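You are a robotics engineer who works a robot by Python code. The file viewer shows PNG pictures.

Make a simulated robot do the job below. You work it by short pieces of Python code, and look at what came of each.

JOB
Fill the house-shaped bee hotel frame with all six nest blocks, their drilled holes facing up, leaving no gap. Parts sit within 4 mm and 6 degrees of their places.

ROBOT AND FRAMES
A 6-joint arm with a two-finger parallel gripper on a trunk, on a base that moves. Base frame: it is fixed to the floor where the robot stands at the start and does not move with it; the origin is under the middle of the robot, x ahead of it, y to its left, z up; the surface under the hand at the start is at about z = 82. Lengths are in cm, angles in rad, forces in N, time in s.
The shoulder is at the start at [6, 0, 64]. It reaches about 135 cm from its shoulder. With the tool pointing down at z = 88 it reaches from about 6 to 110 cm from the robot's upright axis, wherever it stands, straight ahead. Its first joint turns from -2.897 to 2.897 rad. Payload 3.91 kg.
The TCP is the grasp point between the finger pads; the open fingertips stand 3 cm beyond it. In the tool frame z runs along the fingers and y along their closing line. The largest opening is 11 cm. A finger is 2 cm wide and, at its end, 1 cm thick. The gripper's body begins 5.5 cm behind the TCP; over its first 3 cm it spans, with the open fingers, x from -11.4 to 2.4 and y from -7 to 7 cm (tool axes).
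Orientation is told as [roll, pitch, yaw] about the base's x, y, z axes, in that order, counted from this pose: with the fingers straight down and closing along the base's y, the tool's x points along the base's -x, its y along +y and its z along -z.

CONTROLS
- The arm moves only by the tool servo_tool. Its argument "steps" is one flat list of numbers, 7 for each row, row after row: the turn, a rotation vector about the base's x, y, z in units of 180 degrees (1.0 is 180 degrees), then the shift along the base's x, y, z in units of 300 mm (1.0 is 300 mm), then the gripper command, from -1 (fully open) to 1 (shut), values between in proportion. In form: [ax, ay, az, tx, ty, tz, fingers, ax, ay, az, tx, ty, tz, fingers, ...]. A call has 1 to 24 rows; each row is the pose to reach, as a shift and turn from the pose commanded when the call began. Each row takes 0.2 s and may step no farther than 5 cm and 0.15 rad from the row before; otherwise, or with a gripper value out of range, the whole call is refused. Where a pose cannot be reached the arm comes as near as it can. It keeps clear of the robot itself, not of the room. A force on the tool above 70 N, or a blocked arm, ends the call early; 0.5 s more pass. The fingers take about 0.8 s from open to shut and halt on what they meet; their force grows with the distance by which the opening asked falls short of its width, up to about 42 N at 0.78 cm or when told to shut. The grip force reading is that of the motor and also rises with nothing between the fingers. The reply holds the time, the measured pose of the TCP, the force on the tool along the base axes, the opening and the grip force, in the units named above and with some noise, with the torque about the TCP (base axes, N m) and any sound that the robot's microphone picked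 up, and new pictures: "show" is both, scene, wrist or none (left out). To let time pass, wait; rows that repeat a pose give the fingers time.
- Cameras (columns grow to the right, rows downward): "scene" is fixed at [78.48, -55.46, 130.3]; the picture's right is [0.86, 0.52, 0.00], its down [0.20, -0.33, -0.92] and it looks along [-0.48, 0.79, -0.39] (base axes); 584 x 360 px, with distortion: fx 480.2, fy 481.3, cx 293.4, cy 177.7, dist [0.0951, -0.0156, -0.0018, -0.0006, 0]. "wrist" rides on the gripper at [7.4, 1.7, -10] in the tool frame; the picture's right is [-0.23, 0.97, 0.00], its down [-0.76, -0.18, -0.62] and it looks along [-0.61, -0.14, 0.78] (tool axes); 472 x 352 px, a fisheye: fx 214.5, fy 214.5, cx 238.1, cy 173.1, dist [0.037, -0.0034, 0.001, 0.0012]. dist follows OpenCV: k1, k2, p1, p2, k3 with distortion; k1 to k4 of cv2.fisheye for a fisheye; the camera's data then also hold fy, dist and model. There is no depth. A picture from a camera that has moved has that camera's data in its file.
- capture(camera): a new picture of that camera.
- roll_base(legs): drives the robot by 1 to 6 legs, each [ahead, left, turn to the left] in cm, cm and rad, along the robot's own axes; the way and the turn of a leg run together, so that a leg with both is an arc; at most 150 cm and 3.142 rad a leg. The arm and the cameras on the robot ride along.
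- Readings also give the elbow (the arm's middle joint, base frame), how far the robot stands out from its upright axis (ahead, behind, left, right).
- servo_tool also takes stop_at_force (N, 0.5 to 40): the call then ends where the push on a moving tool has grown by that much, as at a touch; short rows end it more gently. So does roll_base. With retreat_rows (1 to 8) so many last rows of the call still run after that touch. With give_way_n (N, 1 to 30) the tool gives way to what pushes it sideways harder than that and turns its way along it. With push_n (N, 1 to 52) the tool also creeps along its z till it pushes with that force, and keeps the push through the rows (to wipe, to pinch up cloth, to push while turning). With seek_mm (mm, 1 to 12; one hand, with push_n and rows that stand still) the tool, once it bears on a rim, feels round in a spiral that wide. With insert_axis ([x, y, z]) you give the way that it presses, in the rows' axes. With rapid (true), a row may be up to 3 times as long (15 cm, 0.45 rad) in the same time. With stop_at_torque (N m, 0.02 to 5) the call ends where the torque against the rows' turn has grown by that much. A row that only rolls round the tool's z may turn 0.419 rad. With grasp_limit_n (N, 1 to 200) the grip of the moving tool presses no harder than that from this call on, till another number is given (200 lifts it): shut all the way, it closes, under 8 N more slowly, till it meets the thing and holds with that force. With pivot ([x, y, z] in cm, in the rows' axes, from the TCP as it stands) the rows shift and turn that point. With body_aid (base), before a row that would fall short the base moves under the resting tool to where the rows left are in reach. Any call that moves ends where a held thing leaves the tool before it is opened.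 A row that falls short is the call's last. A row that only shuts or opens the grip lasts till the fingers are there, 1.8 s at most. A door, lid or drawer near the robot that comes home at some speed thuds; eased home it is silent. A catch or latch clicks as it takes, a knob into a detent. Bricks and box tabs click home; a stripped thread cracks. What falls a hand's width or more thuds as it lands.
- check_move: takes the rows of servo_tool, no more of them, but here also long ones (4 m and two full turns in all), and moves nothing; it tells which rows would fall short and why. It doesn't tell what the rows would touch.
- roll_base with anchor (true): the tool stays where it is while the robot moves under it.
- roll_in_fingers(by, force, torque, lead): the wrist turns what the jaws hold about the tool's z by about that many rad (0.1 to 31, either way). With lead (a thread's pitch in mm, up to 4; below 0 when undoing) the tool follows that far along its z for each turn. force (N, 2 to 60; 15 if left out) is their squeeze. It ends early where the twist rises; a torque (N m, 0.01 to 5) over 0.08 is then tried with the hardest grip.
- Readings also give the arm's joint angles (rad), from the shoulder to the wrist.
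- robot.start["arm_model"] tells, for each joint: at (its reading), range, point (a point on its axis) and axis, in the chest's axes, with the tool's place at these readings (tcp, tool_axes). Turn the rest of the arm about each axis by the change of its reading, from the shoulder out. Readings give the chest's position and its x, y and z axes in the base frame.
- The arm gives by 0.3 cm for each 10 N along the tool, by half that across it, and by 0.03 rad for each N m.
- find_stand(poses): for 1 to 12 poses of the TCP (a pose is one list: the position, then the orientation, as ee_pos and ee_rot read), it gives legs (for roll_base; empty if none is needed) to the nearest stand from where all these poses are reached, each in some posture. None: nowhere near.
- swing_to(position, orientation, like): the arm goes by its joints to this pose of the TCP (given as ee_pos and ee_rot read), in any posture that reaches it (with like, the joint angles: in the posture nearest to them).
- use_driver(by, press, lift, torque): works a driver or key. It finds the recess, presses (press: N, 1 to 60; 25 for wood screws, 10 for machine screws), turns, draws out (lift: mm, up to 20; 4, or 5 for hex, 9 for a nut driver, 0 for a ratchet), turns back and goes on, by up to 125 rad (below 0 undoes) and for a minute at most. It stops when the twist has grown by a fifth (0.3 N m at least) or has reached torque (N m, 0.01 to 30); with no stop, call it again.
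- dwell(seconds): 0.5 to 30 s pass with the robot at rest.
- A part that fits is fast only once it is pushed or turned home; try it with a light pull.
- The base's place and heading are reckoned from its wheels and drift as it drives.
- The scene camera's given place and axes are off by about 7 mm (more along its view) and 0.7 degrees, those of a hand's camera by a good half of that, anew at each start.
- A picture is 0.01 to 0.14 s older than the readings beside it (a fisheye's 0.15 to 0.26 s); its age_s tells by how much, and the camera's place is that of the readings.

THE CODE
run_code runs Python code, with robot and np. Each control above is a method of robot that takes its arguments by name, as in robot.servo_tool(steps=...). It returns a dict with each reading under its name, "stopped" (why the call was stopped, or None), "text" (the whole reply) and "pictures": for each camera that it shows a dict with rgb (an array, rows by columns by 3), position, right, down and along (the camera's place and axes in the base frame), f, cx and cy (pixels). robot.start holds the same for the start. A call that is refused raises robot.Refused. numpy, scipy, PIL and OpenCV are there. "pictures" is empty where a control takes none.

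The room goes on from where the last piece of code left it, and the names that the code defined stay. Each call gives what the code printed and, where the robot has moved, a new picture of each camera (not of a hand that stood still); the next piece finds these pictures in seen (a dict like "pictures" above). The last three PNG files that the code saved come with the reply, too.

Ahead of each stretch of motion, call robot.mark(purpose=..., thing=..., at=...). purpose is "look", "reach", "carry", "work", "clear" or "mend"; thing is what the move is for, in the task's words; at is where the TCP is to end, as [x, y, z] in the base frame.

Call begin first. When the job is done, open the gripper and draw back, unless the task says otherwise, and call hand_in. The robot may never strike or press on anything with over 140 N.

Request:
begin()

```text
The code runs in /workdir/runs/start0.
clock: 0.0
ee_pos: [59.24, -4.06, 117.94]
ee_rot: [-0.003, 0.0, 0.0]
wrist_force: [0.6, 0.9, 0.0]
ft_torque: [0.04, -0.01, 0.01]
opening: 11.0
gripper_force: 0.1
joint angles: [0.075, -0.073, 0.0, 1.449, -0.002, 1.763, -0.075]
elbow: [6.2, 0.22, 123.55]
robot x, y, heading: [-0.07, -0.03, -0.001]
stands out: [70.9, 30.5, 30.5, 30.5]
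chest position: [6.22, 0.11, 63.97]
chest axes: [[1.0, 0.0, -0.0026], [0.0, 1.0, 0.0001], [0.0026, -0.0001, 1.0]]
at 0 s; pictures: scene, wrist
```

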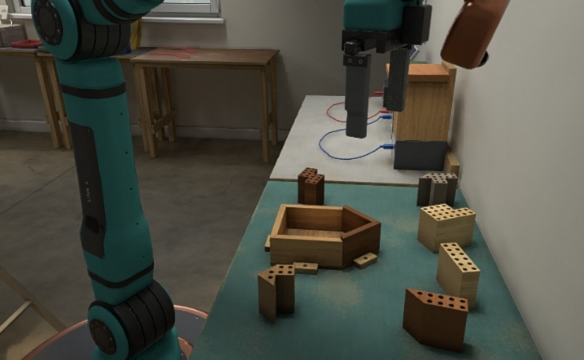

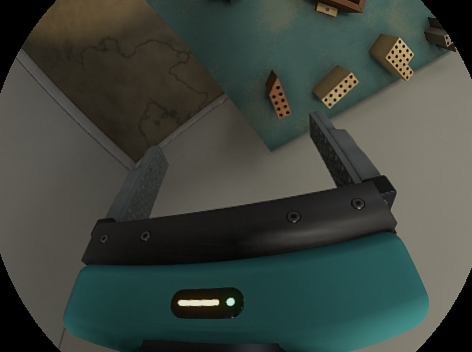

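```python
import numpy as np, cv2
from PIL import Image
print(robot.start.keys())
for k,v in robot.start.items():
    if k not in('pictures','text'): print(k,v)
for c,p in robot.start['pictures'].items():
    print(c,{k:(v if k!='rgb' else v.shape) for k,v in p.items()})
S0=robot.start['pictures']['scene']; W0=robot.start['pictures']['wrist']
im=Image.fromarray(S0['rgb']).crop((230,150,510,360)).resize((1400,1050),Image.BICUBIC); im.save('s.png')
im=Image.fromarray(W0['rgb']).crop((200,0,472,160)).resize((1360,800),Image.BICUBIC); im.save('w.png')
```

```text
dict_keys(['stopped', 'text', 'clock', 'ee_pos', 'ee_rot', 'wrist_force', 'ft_torque', 'opening', 'gripper_force', 'joint angles', 'elbow', 'robot x, y, heading', 'stands out', 'chest position', 'chest axes', 'pictures', 'arm_model'])
stopped None
clock 0.0
ee_pos [59.24, -4.06, 117.94]
ee_rot [-0.003, 0.0, 0.0]
wrist_force [0.6, 0.9, 0.0]
ft_torque [0.04, -0.01, 0.01]
opening 11.0
gripper_force 0.1
joint angles [0.075, -0.073, 0.0, 1.449, -0.002, 1.763, -0.075]
elbow [6.2, 0.22, 123.55]
robot x, y, heading [-0.07, -0.03, -0.001]
stands out [70.9, 30.5, 30.5, 30.5]
chest position [6.22, 0.11, 63.97]
chest axes [[1.0, 0.0, -0.0026], [0.0, 1.0, 0.0001], [0.0026, -0.0001, 1.0]]
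arm_model {'at': [0.0747, -0.074, 0.0, 1.4495, -0.00192, 1.76331, -0.0754], 'range': [[-2.86234, 2.86234], [-1.46608, 2.05949], [0.0, 0.0], [0.03491, 2.56563], [-2.86234, 2.86234], [-2.00713, 2.00713], [-3.00197, 3.00197]], 'point': [[-0.13, 0.01, -14.93], [-0.17, 0.01, 0.07], [-1.52, 0.11, 17.8], [-0.09, 0.0, 59.53], [16.12, -1.22, 67.51], [52.5, -3.94, 74.82], [52.54, -3.96, 67.82]], 'axis': [[0.0026, -0.0001, -1.0], [0.0747, 0.9972, 0.0001], [0.0, 0.0, 0.0], [0.0747, 0.9972, 0.0001], [0.9777, -0.0732, 0.1967], [0.0751, 0.9972, -0.0017], [0.0054, -0.0021, -1.0]], 'slides': [False, False, False, False, False, False, False], 'tcp': [52.61, -3.99, 54.32], 'tool_axes': [[-1.0, -0.0002, -0.0054], [-0.0002, 1.0, -0.0022], [0.0054, -0.0021, -1.0]]}
scene {'position': array([ 78.48, -55.46, 130.3 ]), 'right': array([0.8562, 0.5166, 0.    ]), 'down': array([ 0.2015, -0.334 , -0.9208]), 'along': array([-0.4757,  0.7884, -0.3901]), 'f': 480.2, 'cx': 293.4, 'cy': 177.7, 'fy': 481.3, 'dist': array([ 0.0951, -0.0156, -0.0018, -0.0006,  0.    ]), 'model': 'radial', 'age_s': 0.041, 'rgb': (360, 584, 3)}
wrist {'position': array([ 51.89,  -2.3 , 128.06]), 'right': array([ 0.2273,  0.9738, -0.0027]), 'down': array([ 0.7607, -0.1758,  0.6249]), 'along': array([ 0.608 , -0.1441, -0.7808]), 'f': 214.5, 'cx': 238.1, 'cy': 173.1, 'fy': 214.5, 'dist': array([ 0.037 , -0.0034,  0.001 ,  0.0012]), 'model': 'fisheye', 'age_s': 0.19, 'rgb': (352, 472, 3)}
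at 0 s; pictures: s.png, w.png
```

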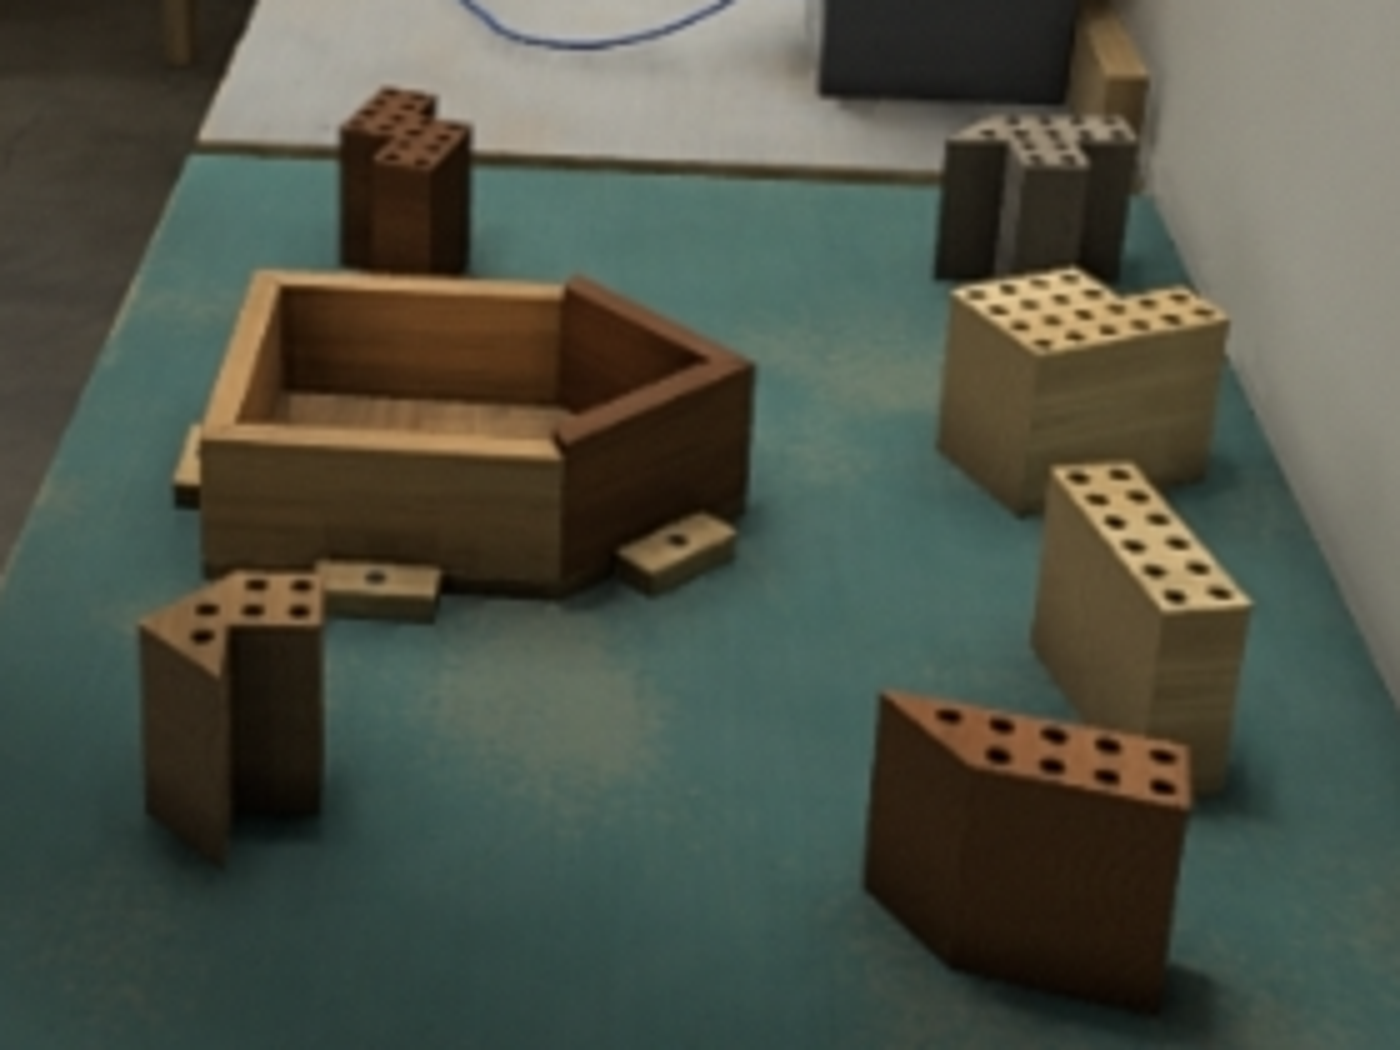

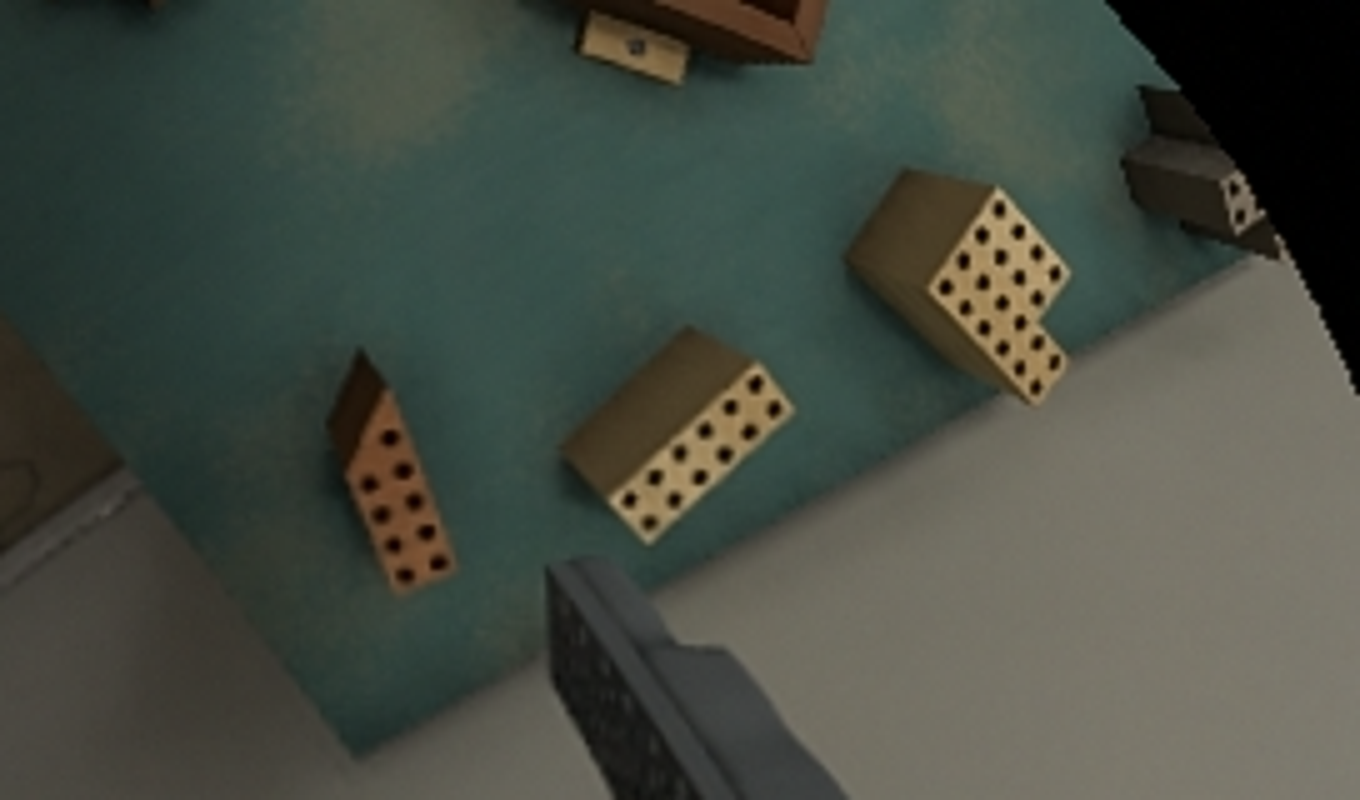

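```python
def avg(cam,n=12):
    ps=[robot.capture(camera=cam)['pictures'][cam] for _ in range(n)]
    p=dict(ps[-1]); p['rgb']=np.mean([q['rgb'].astype(float) for q in ps],0); return p
SA=avg('scene'); WA=avg('wrist')
def Rcam(p):
    R=np.array([p['right'],p['down'],p['along']],float)
    u,s,vt=np.linalg.svd(R); return u@vt
def proj(p,X):
    X=np.atleast_2d(np.array(X,float)); c=(X-p['position'])@Rcam(p).T
    d=p['dist']
    if p['model']=='fisheye':
        r=np.hypot(c[:,0],c[:,1]); th=np.arctan2(r,c[:,2])
        td=th*(1+d[0]*th**2+d[1]*th**4+d[2]*th**6+d[3]*th**8)
        x=c[:,0]/np.maximum(r,1e-9)*td; y=c[:,1]/np.maximum(r,1e-9)*td
    else:
        a=c[:,0]/c[:,2]; b=c[:,1]/c[:,2]; r2=a*a+b*b
        k=1+d[0]*r2+d[1]*r2**2+d[4]*r2**3
        x=a*k+2*d[2]*a*b+d[3]*(r2+2*a*a); y=b*k+d[2]*(r2+2*b*b)+2*d[3]*a*b
    return np.c_[p['f']*x+p['cx'],p['fy']*y+p['cy']]
def ray(p,uv):
    uv=np.atleast_2d(np.array(uv,float)); x=(uv[:,0]-p['cx'])/p['f']; y=(uv[:,1]-p['cy'])/p['fy']; d=p['dist']
    if p['model']=='fisheye':
        td=np.hypot(x,y); th=td.copy()
        for _ in range(30): th=td/(1+d[0]*th**2+d[1]*th**4+d[2]*th**6+d[3]*th**8)
        c=np.c_[x/np.maximum(td,1e-9)*np.sin(th),y/np.maximum(td,1e-9)*np.sin(th),np.cos(th)]
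    else:
        a,b=x.copy(),y.copy()
        for _ in range(30):
            r2=a*a+b*b;k=1+d[0]*r2+d[1]*r2**2+d[4]*r2**3
            a,b=(x-2*d[2]*a*b-d[3]*(r2+2*a*a))/k,(y-d[2]*(r2+2*b*b)-2*d[3]*a*b)/k
        c=np.c_[a,b,np.ones_like(a)]; c/=np.linalg.norm(c,axis=1)[:,None]
    return c@Rcam(p)
def unproj(p,uv,z):
    r=ray(p,uv); t=(z-p['position'][2])/r[:,2]; return p['position']+r*t[:,None]
def ortho(p,z,x0,x1,y0,y1,s=20):
    # view from above: image right = -y, image up = +x
    xs=np.arange(x1,x0,-1/s); ys=np.arange(y1,y0,-1/s)
    Y,X=np.meshgrid(ys,xs); P=np.c_[X.ravel(),Y.ravel(),np.full(X.size,z)]
    uv=proj(p,P).astype(np.float32)
    return cv2.remap(p['rgb'].astype(np.float32),uv[:,0].reshape(X.shape),uv[:,1].reshape(X.shape),cv2.INTER_CUBIC)
def save(a,name,g=1.0):
    Image.fromarray((255*(np.clip(a,0,255)/255)**g).astype(np.uint8)).save(name)
def crop(p,box,s,g=0.7):
    a=p['rgb'][box[1]:box[3],box[0]:box[2]].astype(np.float32)
    a=cv2.resize(a,None,fx=s,fy=s,interpolation=cv2.INTER_CUBIC); return 255*(np.clip(a,0,255)/255)**g
save(crop(SA,(240,155,500,360),6),'s.png')
def sc(uv): return (np.array(uv,float)+.5)/5-.5+[230,150]
def wc(uv): return (np.array(uv,float)+.5)/5-.5+[200,0]
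def tri(ps,uvs):
    A=np.zeros((3,3));b=np.zeros(3)
    for p,uv in zip(ps,uvs):
        r=ray(p,uv)[0];M=np.eye(3)-np.outer(r,r);A+=M;b+=M@p['position']
    X=np.linalg.solve(A,b); return X,[np.round(proj(p,X)[0]-np.ravel(uv),1) for p,uv in zip(ps,uvs)]
for s,w in [((882,692),(386,388)),((1190,745),(456,572)),((1190,808),(396,596)),((1052,465),(758,362)),((1252,603),(648,546)),((1035,352),(930,290)),((1228,320),(1036,406)),((1020,516),(846,258)),((865,885),(360,348)),((678,540),(637,46)),((754,365),(812,62))]:
    print(tri([SA,WA],[sc(s),wc(w)]))
print('table',unproj(SA,sc([(190,155),(1150,192),(0,590),(1400,690)]),82))
print('table',unproj(WA,wc([(360,755),(1260,260),(0,320)]),82))
save(ortho(SA,89,20,80,-30,40,16),'o.png',.7)
```

```text
(array([62.38684462,  2.43856971, 88.58767338]), [array([-0.3,  0.1]), array([0.1, 0.2])])
(array([70.32063704,  4.13305975, 88.82132522]), [array([-1.1,  0.3]), array([0.4, 0.6])])
(array([70.9276387 ,  1.59630439, 88.6956359 ]), [array([-0.8,  0.3]), array([0.3, 0.5])])
(array([63.19378727, 17.06445455, 88.93955432]), [array([ 0., -0.]), array([-0., -0.])])
(array([70.39922115, 12.16201621, 88.89447604]), [array([-0.3,  0.1]), array([0.1, 0.2])])
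(array([60.58730262, 24.90460835, 88.96112492]), [array([ 0.9, -0.4]), array([-0.5, -0.7])])
(array([65.84998146, 30.99925629, 88.98317914]), [array([ 0.5, -0.3]), array([-0.3, -0.4])])
(array([60.61948881, 25.26855592, 81.82295233]), [array([ 0.4, -0.1]), array([-0.2, -0.2])])
(array([62.33881214,  2.49461775, 81.69015885]), [array([-0.9,  0.1]), array([0.4, 0.5])])
(array([50.89487584, 15.67571592, 82.69350524]), [array([ 0.3, -0. ]), array([-0.2, -0.2])])
(array([51.67748689, 20.50946087, 87.90657787]), [array([ 1. , -0.2]), array([-0.6, -0.9])])
table [[14.94027745 37.15612232 82.        ]
 [57.492733   57.48502356 82.        ]
 [31.0378058   1.1444706  82.        ]
 [74.19997071 20.78171148 82.        ]]
table [[ 82.50451947  -0.76458675  82.        ]
 [ 60.49768119  53.32707448  82.        ]
 [ 57.49079049 -11.97450594  82.        ]]
at 0 s; pictures: s.png, o.png
```

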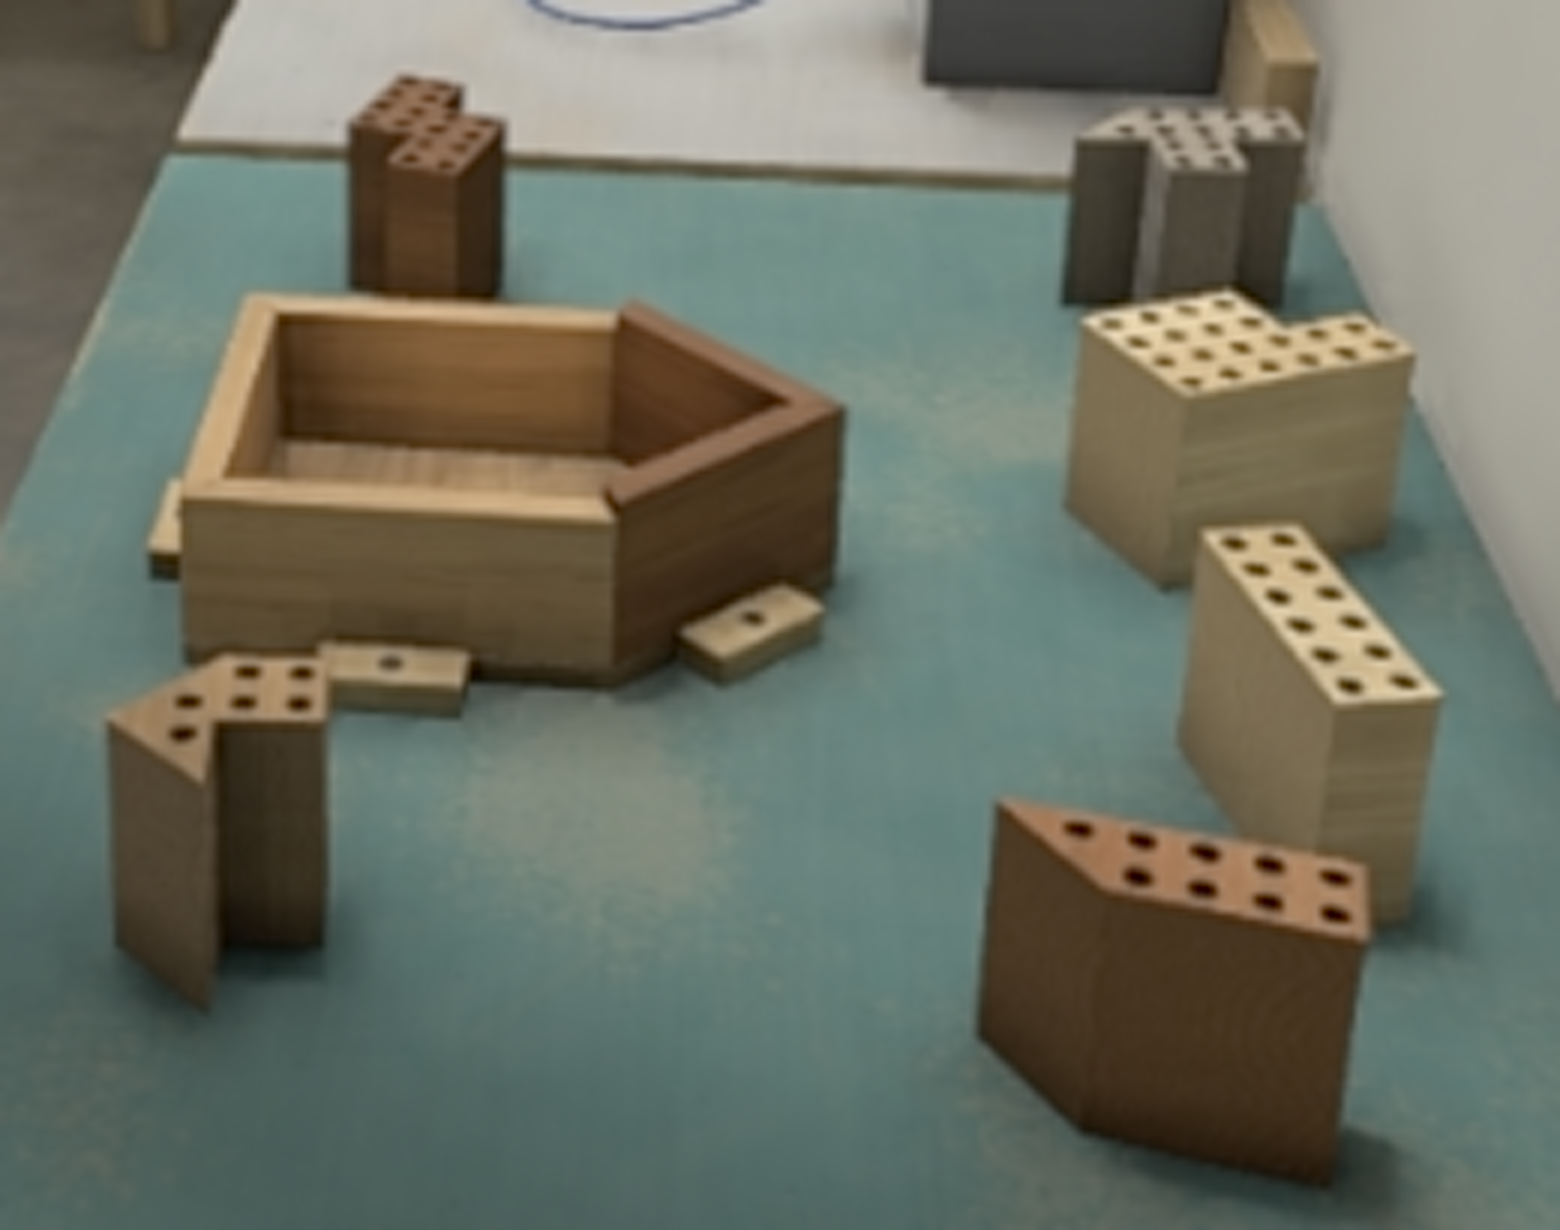

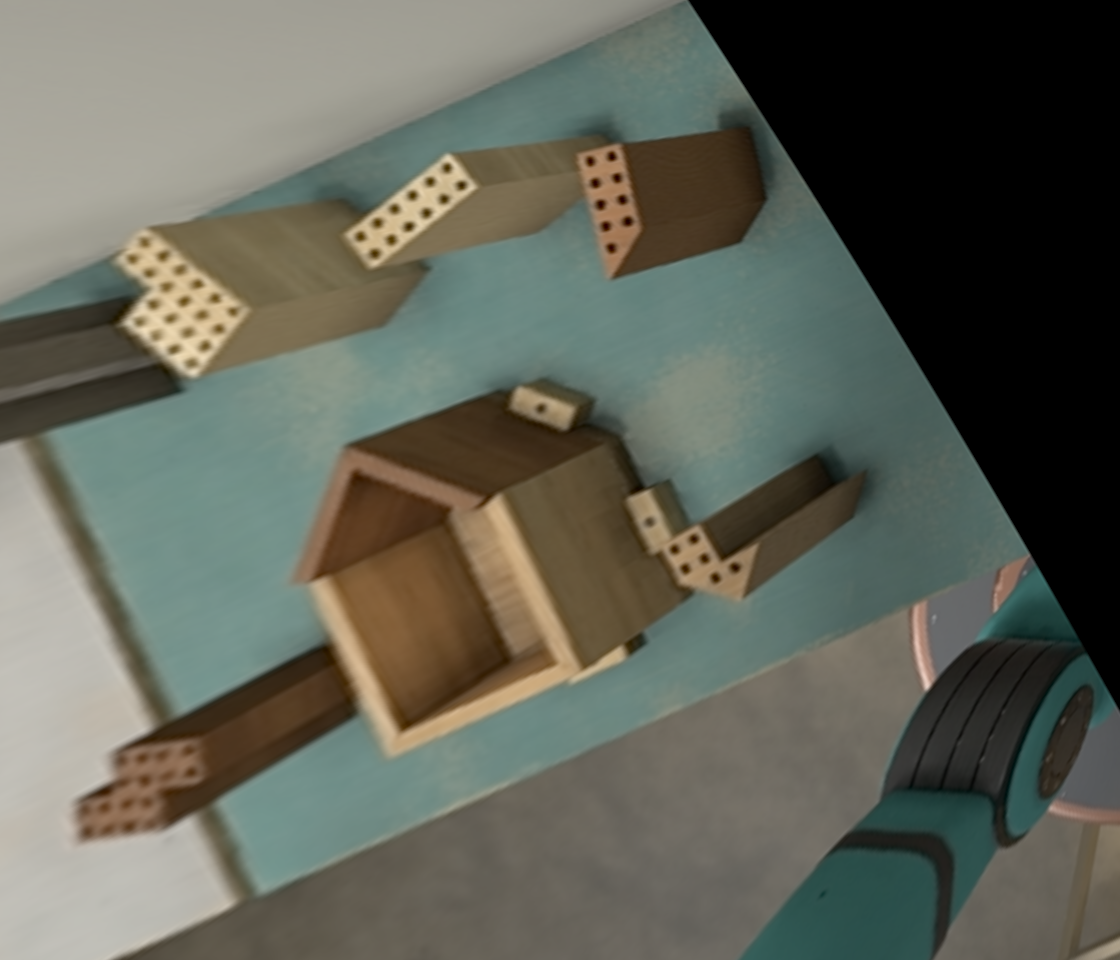

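```python
SA=avg('scene',40); WA=avg('wrist',20)
def grid(a,x0,x1,y0,y1,s,step=5):
    a=np.ascontiguousarray(np.clip(a,0,255).astype(np.uint8))
    for x in range(int(np.ceil(x0/step))*step,int(x1)+1,step):
        r=int(round((x1-x)*s)); cv2.line(a,(0,r),(12,r),(255,0,0),1); cv2.putText(a,str(x),(14,r+4),0,.4,(255,0,0),1)
    for y in range(int(np.ceil(y0/step))*step,int(y1)+1,step):
        c=int(round((y1-y)*s)); cv2.line(a,(c,0),(c,12),(255,0,0),1); cv2.putText(a,str(y),(c-8,24),0,.4,(255,0,0),1)
    return a
def gam(a,g=.7): return 255*(np.clip(a,0,255)/255)**g
b=(15,80,-10,60)
save(grid(gam(ortho(SA,88.9,*b,20)),*b,20),'o.png')
b=(48,66,36,56)
save(np.hstack([grid(gam(ortho(SA,88.9,*b,35)),*b,35,2),grid(gam(ortho(WA,88.9,*b,35),.5),*b,35,2)]),'o2.png')
save(np.hstack([crop(SA,(410,165,465,210),14),crop(SA,(290,162,335,207),14)]),'s.png')
```

```text
at 0 s; pictures: o.png, o2.png, s.png
```

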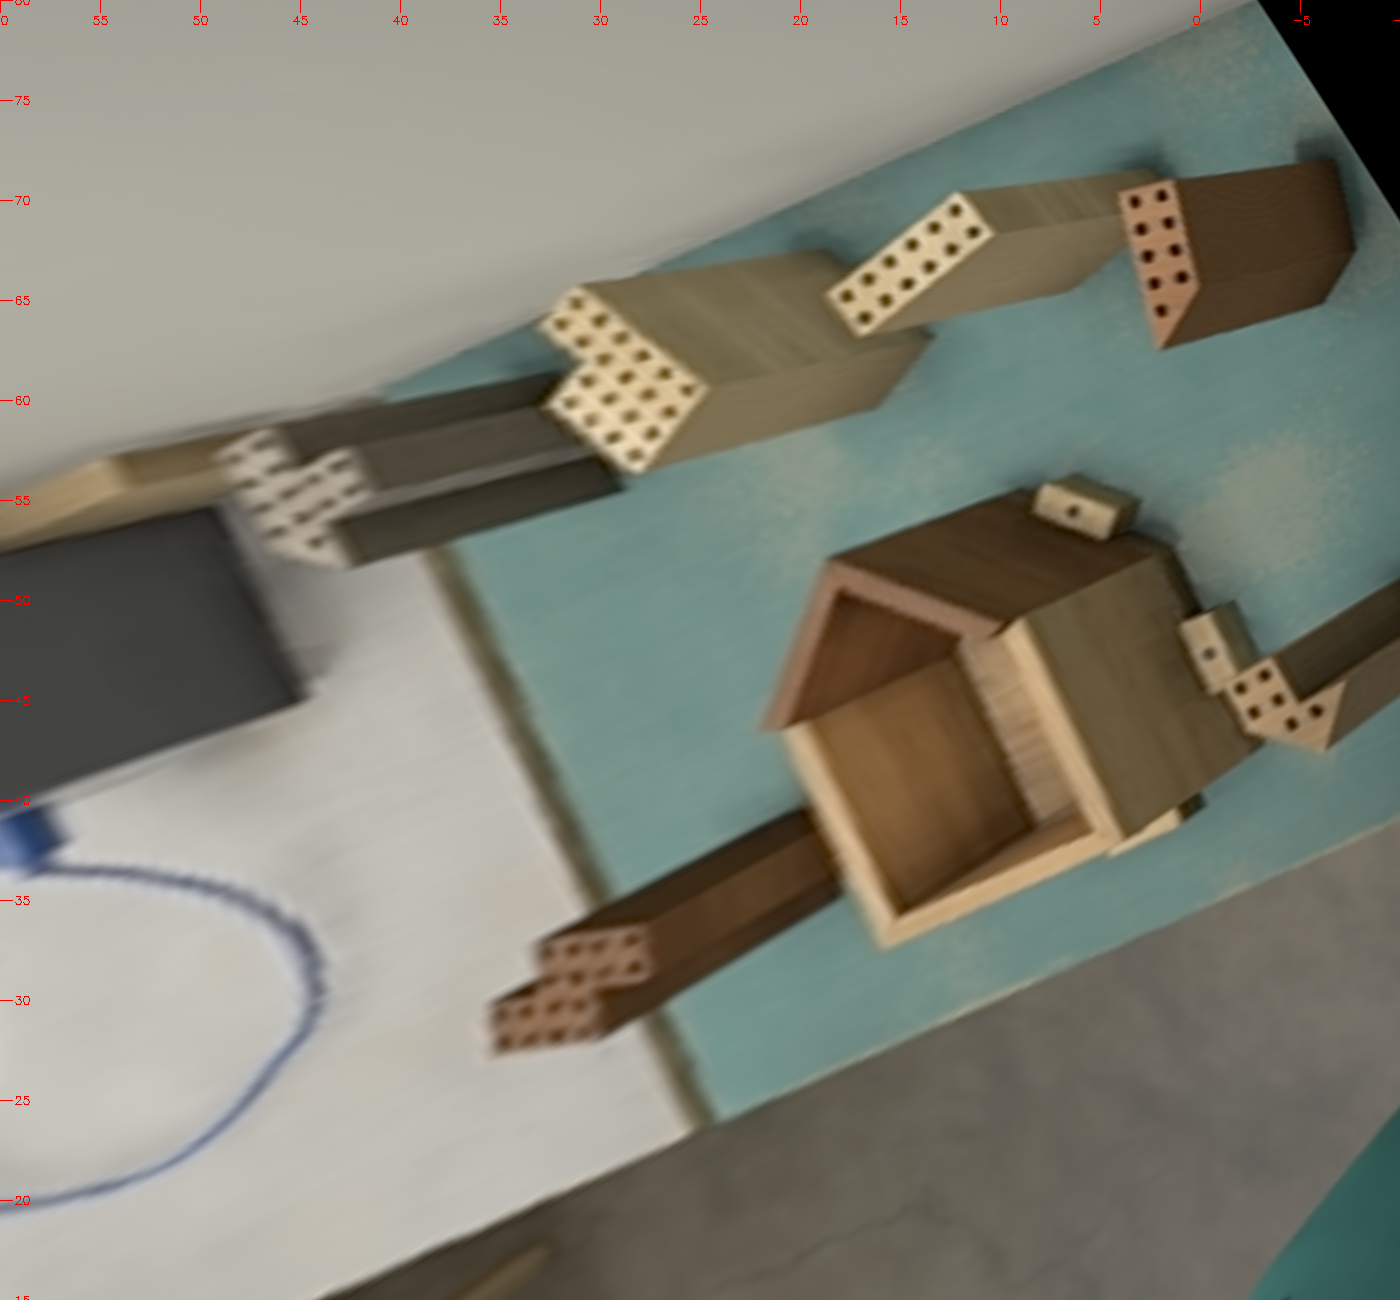

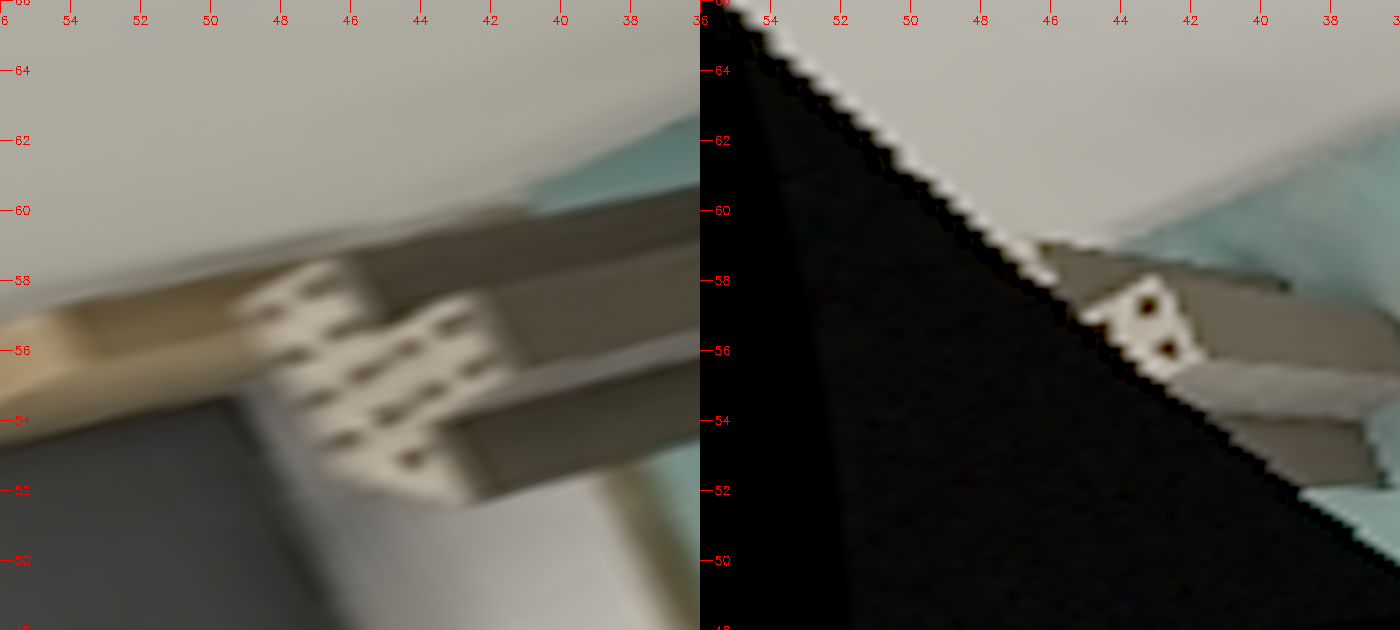

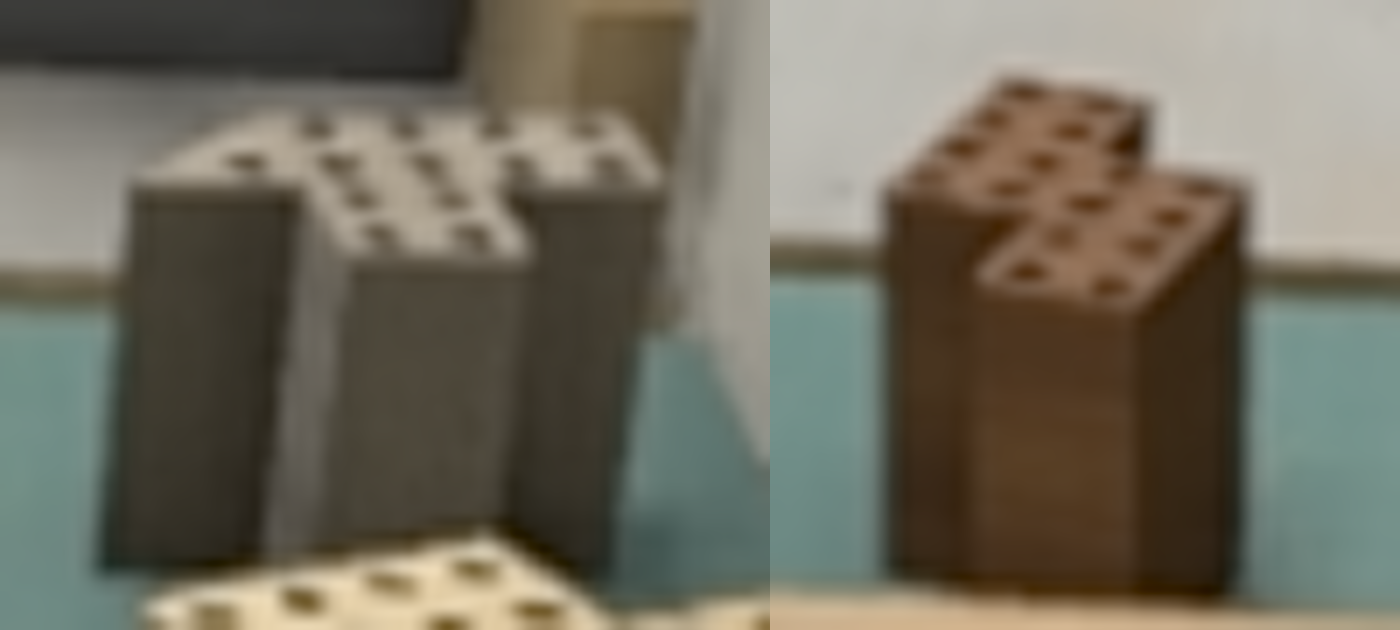

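```python
def o2b(pts): 
    pts=np.array(pts,float); return np.c_[80-pts[:,1]/20,60-pts[:,0]/20]
obs={'bar':o2b([(958,192),(826,295),(860,337),(995,232)]),
'P':o2b([(580,287),(540,325),(583,360),(550,403),(637,475),(710,387)]),
'S':o2b([(645,925),(537,940),(540,993),(490,1000),(495,1055),(603,1038),(598,988),(653,978)]),
'trap':o2b([(1174,180),(1118,193),(1160,350),(1199,287)]),
'hook':o2b([(1273,657),(1224,683),(1249,730),(1326,751),(1348,680),(1298,703)]),
'T':o2b([(272,428),(218,452),(268,548),(348,568),(328,520),(377,497),(350,447),(300,470)])}
shapes={};init={}
for k,P in obs.items():
    best=None
    for a in np.radians(np.arange(0,90,.5)):
        R=np.array([[np.cos(a),-np.sin(a)],[np.sin(a),np.cos(a)]])
        q=(P-P[0])@R/2.75; e=q-np.round(q); e-=e.mean(0); c=(e**2).sum()
        if best is None or c<best[0]: best=(c,a,np.round(q).astype(int),R)
    c,a,q,R=best; q=q-q.min(0); shapes[k]=q
    t=(P-2.75*q@R.T).mean(0); init[k]=(t[0],t[1],a)
    print(k,round(c,3),np.degrees(a).round(1),q.tolist(),t.round(2), 'area',cv2.contourArea(q.astype(np.float32),True))
def tris(poly):
    s=set();poly=np.array(poly,np.float32)
    for i in range(int(poly[:,0].min()),int(poly[:,0].max())):
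        for j in range(int(poly[:,1].min()),int(poly[:,1].max())):
            for n,(a,b) in enumerate([(.5,.2),(.8,.5),(.5,.8),(.2,.5)]):
                if cv2.pointPolygonTest(poly,(i+a,j+b),False)>0: s.add((i,j,n))
    return frozenset(s)
house=np.array([(0,0),(4,0),(4,4),(2,6),(0,4)]);H=tris(house)
def rot2(a): return np.array([[np.cos(a),-np.sin(a)],[np.sin(a),np.cos(a)]])
pl={}
for k,q in shapes.items():
    pl[k]=[];sn=set()
    for r in range(4):
        qq=np.round(q@rot2(r*np.pi/2).T).astype(int)
        for i in range(-6,10):
            for j in range(-6,10):
                t=tris(qq+[i,j])
                if t<=H and t not in sn: sn.add(t);pl[k].append((r,i,j,t))
sols=[]
def rec(ks,used,cur):
    if not ks: sols.append(dict(cur));return
    for r,i,j,t in pl[ks[0]]:
        if not t&used: rec(ks[1:],used|t,cur+[(ks[0],(r,i,j))])
rec(['T','P','S','hook','trap','bar'],frozenset(),[])
print(len(sols),sols)
im=np.full((420,300*max(1,len(sols)),3),255,np.uint8)
for n,s in enumerate(sols):
    for k,(r,i,j) in s.items():
        qq=np.round(shapes[k]@rot2(r*np.pi/2).T)+[i,j]; pp=np.c_[300*n+20+qq[:,0]*60,400-qq[:,1]*60].astype(np.int32)
        cv2.polylines(im,[pp],True,(0,0,0),2); m=cv2.moments(pp); cv2.putText(im,k,(int(m['m10']/m['m00'])-15,int(m['m01']/m['m00'])),0,.6,(200,0,0),2)
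save(im,'sol.png')
```

```text
bar 0.01 38.0 [[1, 0], [1, 3], [0, 3], [0, 0]] [68.26 10.42] area 3.0
P 0.02 51.0 [[3, 0], [3, 1], [2, 1], [2, 2], [0, 2], [0, 0]] [60.61 24.71] area 5.0
S 0.01 7.5 [[2, 0], [2, 2], [1, 2], [1, 3], [0, 3], [0, 1], [1, 1], [1, 0]] [28.33 27.05] area 4.0
trap 0.004 14.0 [[3, 0], [3, 1], [0, 1], [1, 0]] [63.04 -0.64] area 2.5
hook 0.005 28.5 [[2, 1], [2, 2], [1, 2], [0, 1], [1, 0], [1, 1]] [43.68 -8.67] area 2.0
T 0.058 28.0 [[3, 1], [3, 2], [1, 2], [0, 1], [1, 1], [1, 0], [2, 0], [2, 1]] [52.78 40.09] area 3.5
1 [{'T': (3, 2, 5), 'P': (0, 0, 0), 'S': (0, 2, 0), 'hook': (3, 1, 6), 'trap': (3, 0, 5), 'bar': (0, 1, 2)}]
at 0 s; pictures: sol.png
```

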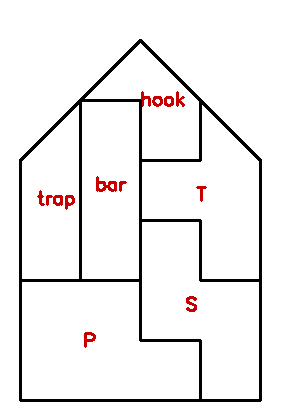

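```python
a=np.ascontiguousarray(crop(SA,(300,0,584,230),5,.55).astype(np.uint8))
tcp=np.array([59.24,-4.06,117.94])
def c5(X): return ((proj(SA,X)+.5-[300,0])*5-.5).astype(np.int32)
for z in (5.5,8.5):
    cv2.polylines(a,[c5(tcp+np.array([[11.4,7,z],[11.4,-7,z],[-2.4,-7,z],[-2.4,7,z]]))],True,(255,0,0),1)
for X in [tcp,tcp+[0,5.5,-3],tcp+[0,-5.5,-3],WA['position']]:
    cv2.circle(a,tuple(c5(X)[0].tolist()),4,(255,255,0),-1)
save(a,'s.png')
save(crop(WA,(0,0,472,352),3,.55),'w.png')
print(unproj(SA,[(394,168),(444,169.5),(459,177)],82))
```

```text
[[39.35994852 61.87261776 82.        ]
 [51.04702073 67.59550776 82.        ]
 [55.67258145 64.39265429 82.        ]]
at 0 s; pictures: s.png, w.png
```

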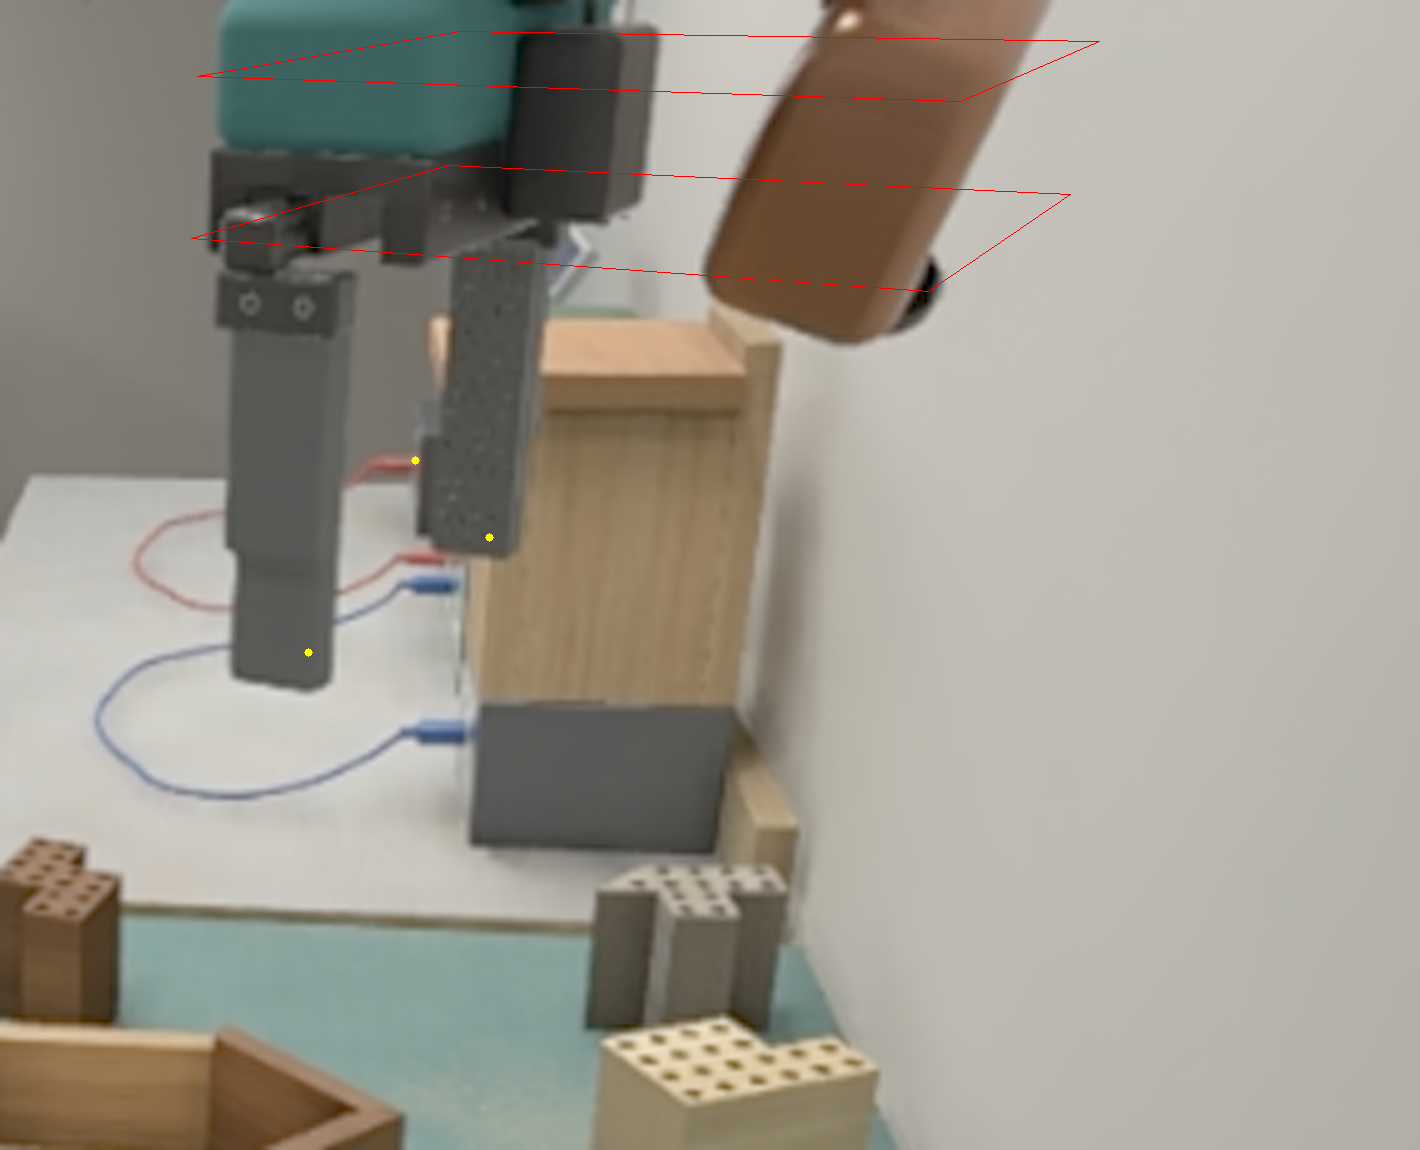

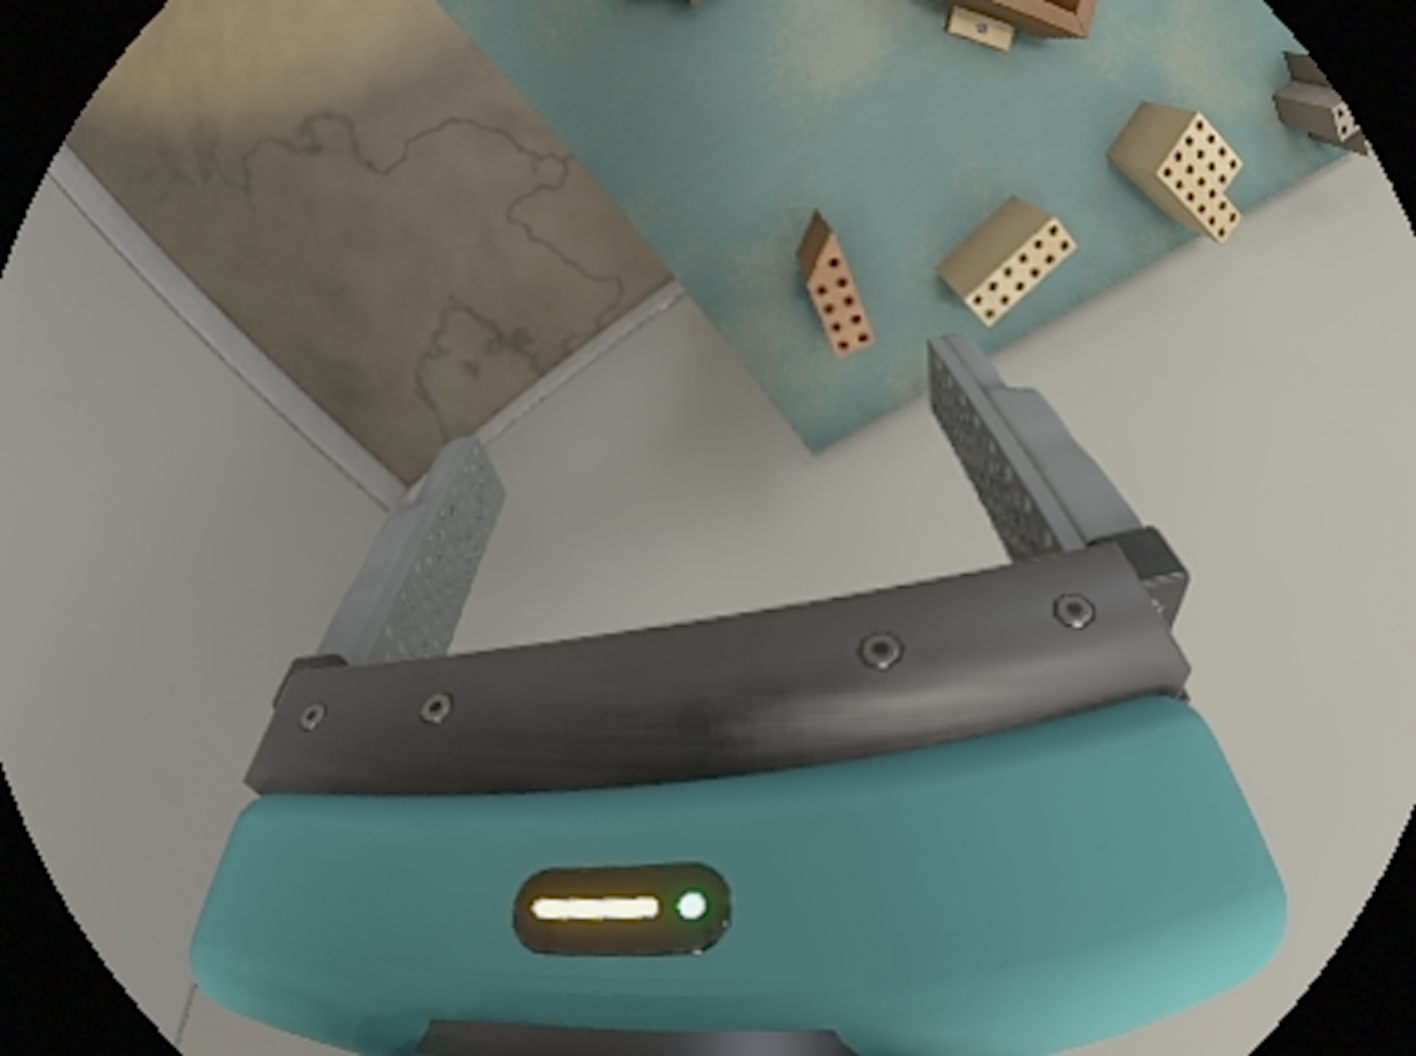

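```python
from scipy.spatial.transform import Rotation as Rot
from scipy.optimize import least_squares
from scipy import ndimage as ndi
rs=[robot.capture(camera='wrist') for _ in range(6)]
print(rs[0]['text']); print(rs[0].keys())
for r in rs: print(r.get('ee_pos'),r.get('ee_rot'),r['pictures']['wrist']['position'],r['pictures']['wrist']['along'])
def holes_of(q):
    poly=np.array(q,np.float32);h=[]
    for i in range(8):
        for j in range(8):
            p=(.25+.5*i,.25+.5*j)
            if cv2.pointPolygonTest(poly,p,True)>.2: h.append(p)
    return np.array(h)
HL={k:holes_of(q) for k,q in shapes.items()}
print({k:len(v) for k,v in HL.items()})
print('skirting',unproj(WA,np.array([(487,440),(685,292),(407,487),(70,175)])/3,0))
print('skirting top',unproj(WA,np.array([(492,447),(690,298)])/3,8))
save(np.hstack([crop(SA,(260,195,390,280),11)]),'s.png')
```

```text
taken
dict_keys(['stopped', 'text', 'taken', 'pictures'])
None None [ 51.89  -2.3  128.06] [ 0.608  -0.1441 -0.7808]
None None [ 51.89  -2.3  128.06] [ 0.608  -0.1441 -0.7808]
None None [ 51.89  -2.3  128.06] [ 0.608  -0.1441 -0.7808]
None None [ 51.89  -2.3  128.06] [ 0.608  -0.1441 -0.7808]
None None [ 51.89  -2.3  128.06] [ 0.608  -0.1441 -0.7808]
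None None [ 51.89  -2.3  128.06] [ 0.608  -0.1441 -0.7808]
{'bar': 12, 'P': 20, 'S': 16, 'trap': 9, 'hook': 6, 'T': 13}
skirting [[ 115.3750207   -73.83541736    0.        ]
 [  92.2081377   -18.22920197    0.        ]
 [ 122.82743881 -102.19309336    0.        ]
 [   7.9434165  -157.85207719    0.        ]]
skirting top [[113.45061937 -68.98981813   8.        ]
 [ 91.11178839 -16.60077057   8.        ]]
at 0 s; pictures: s.png
```

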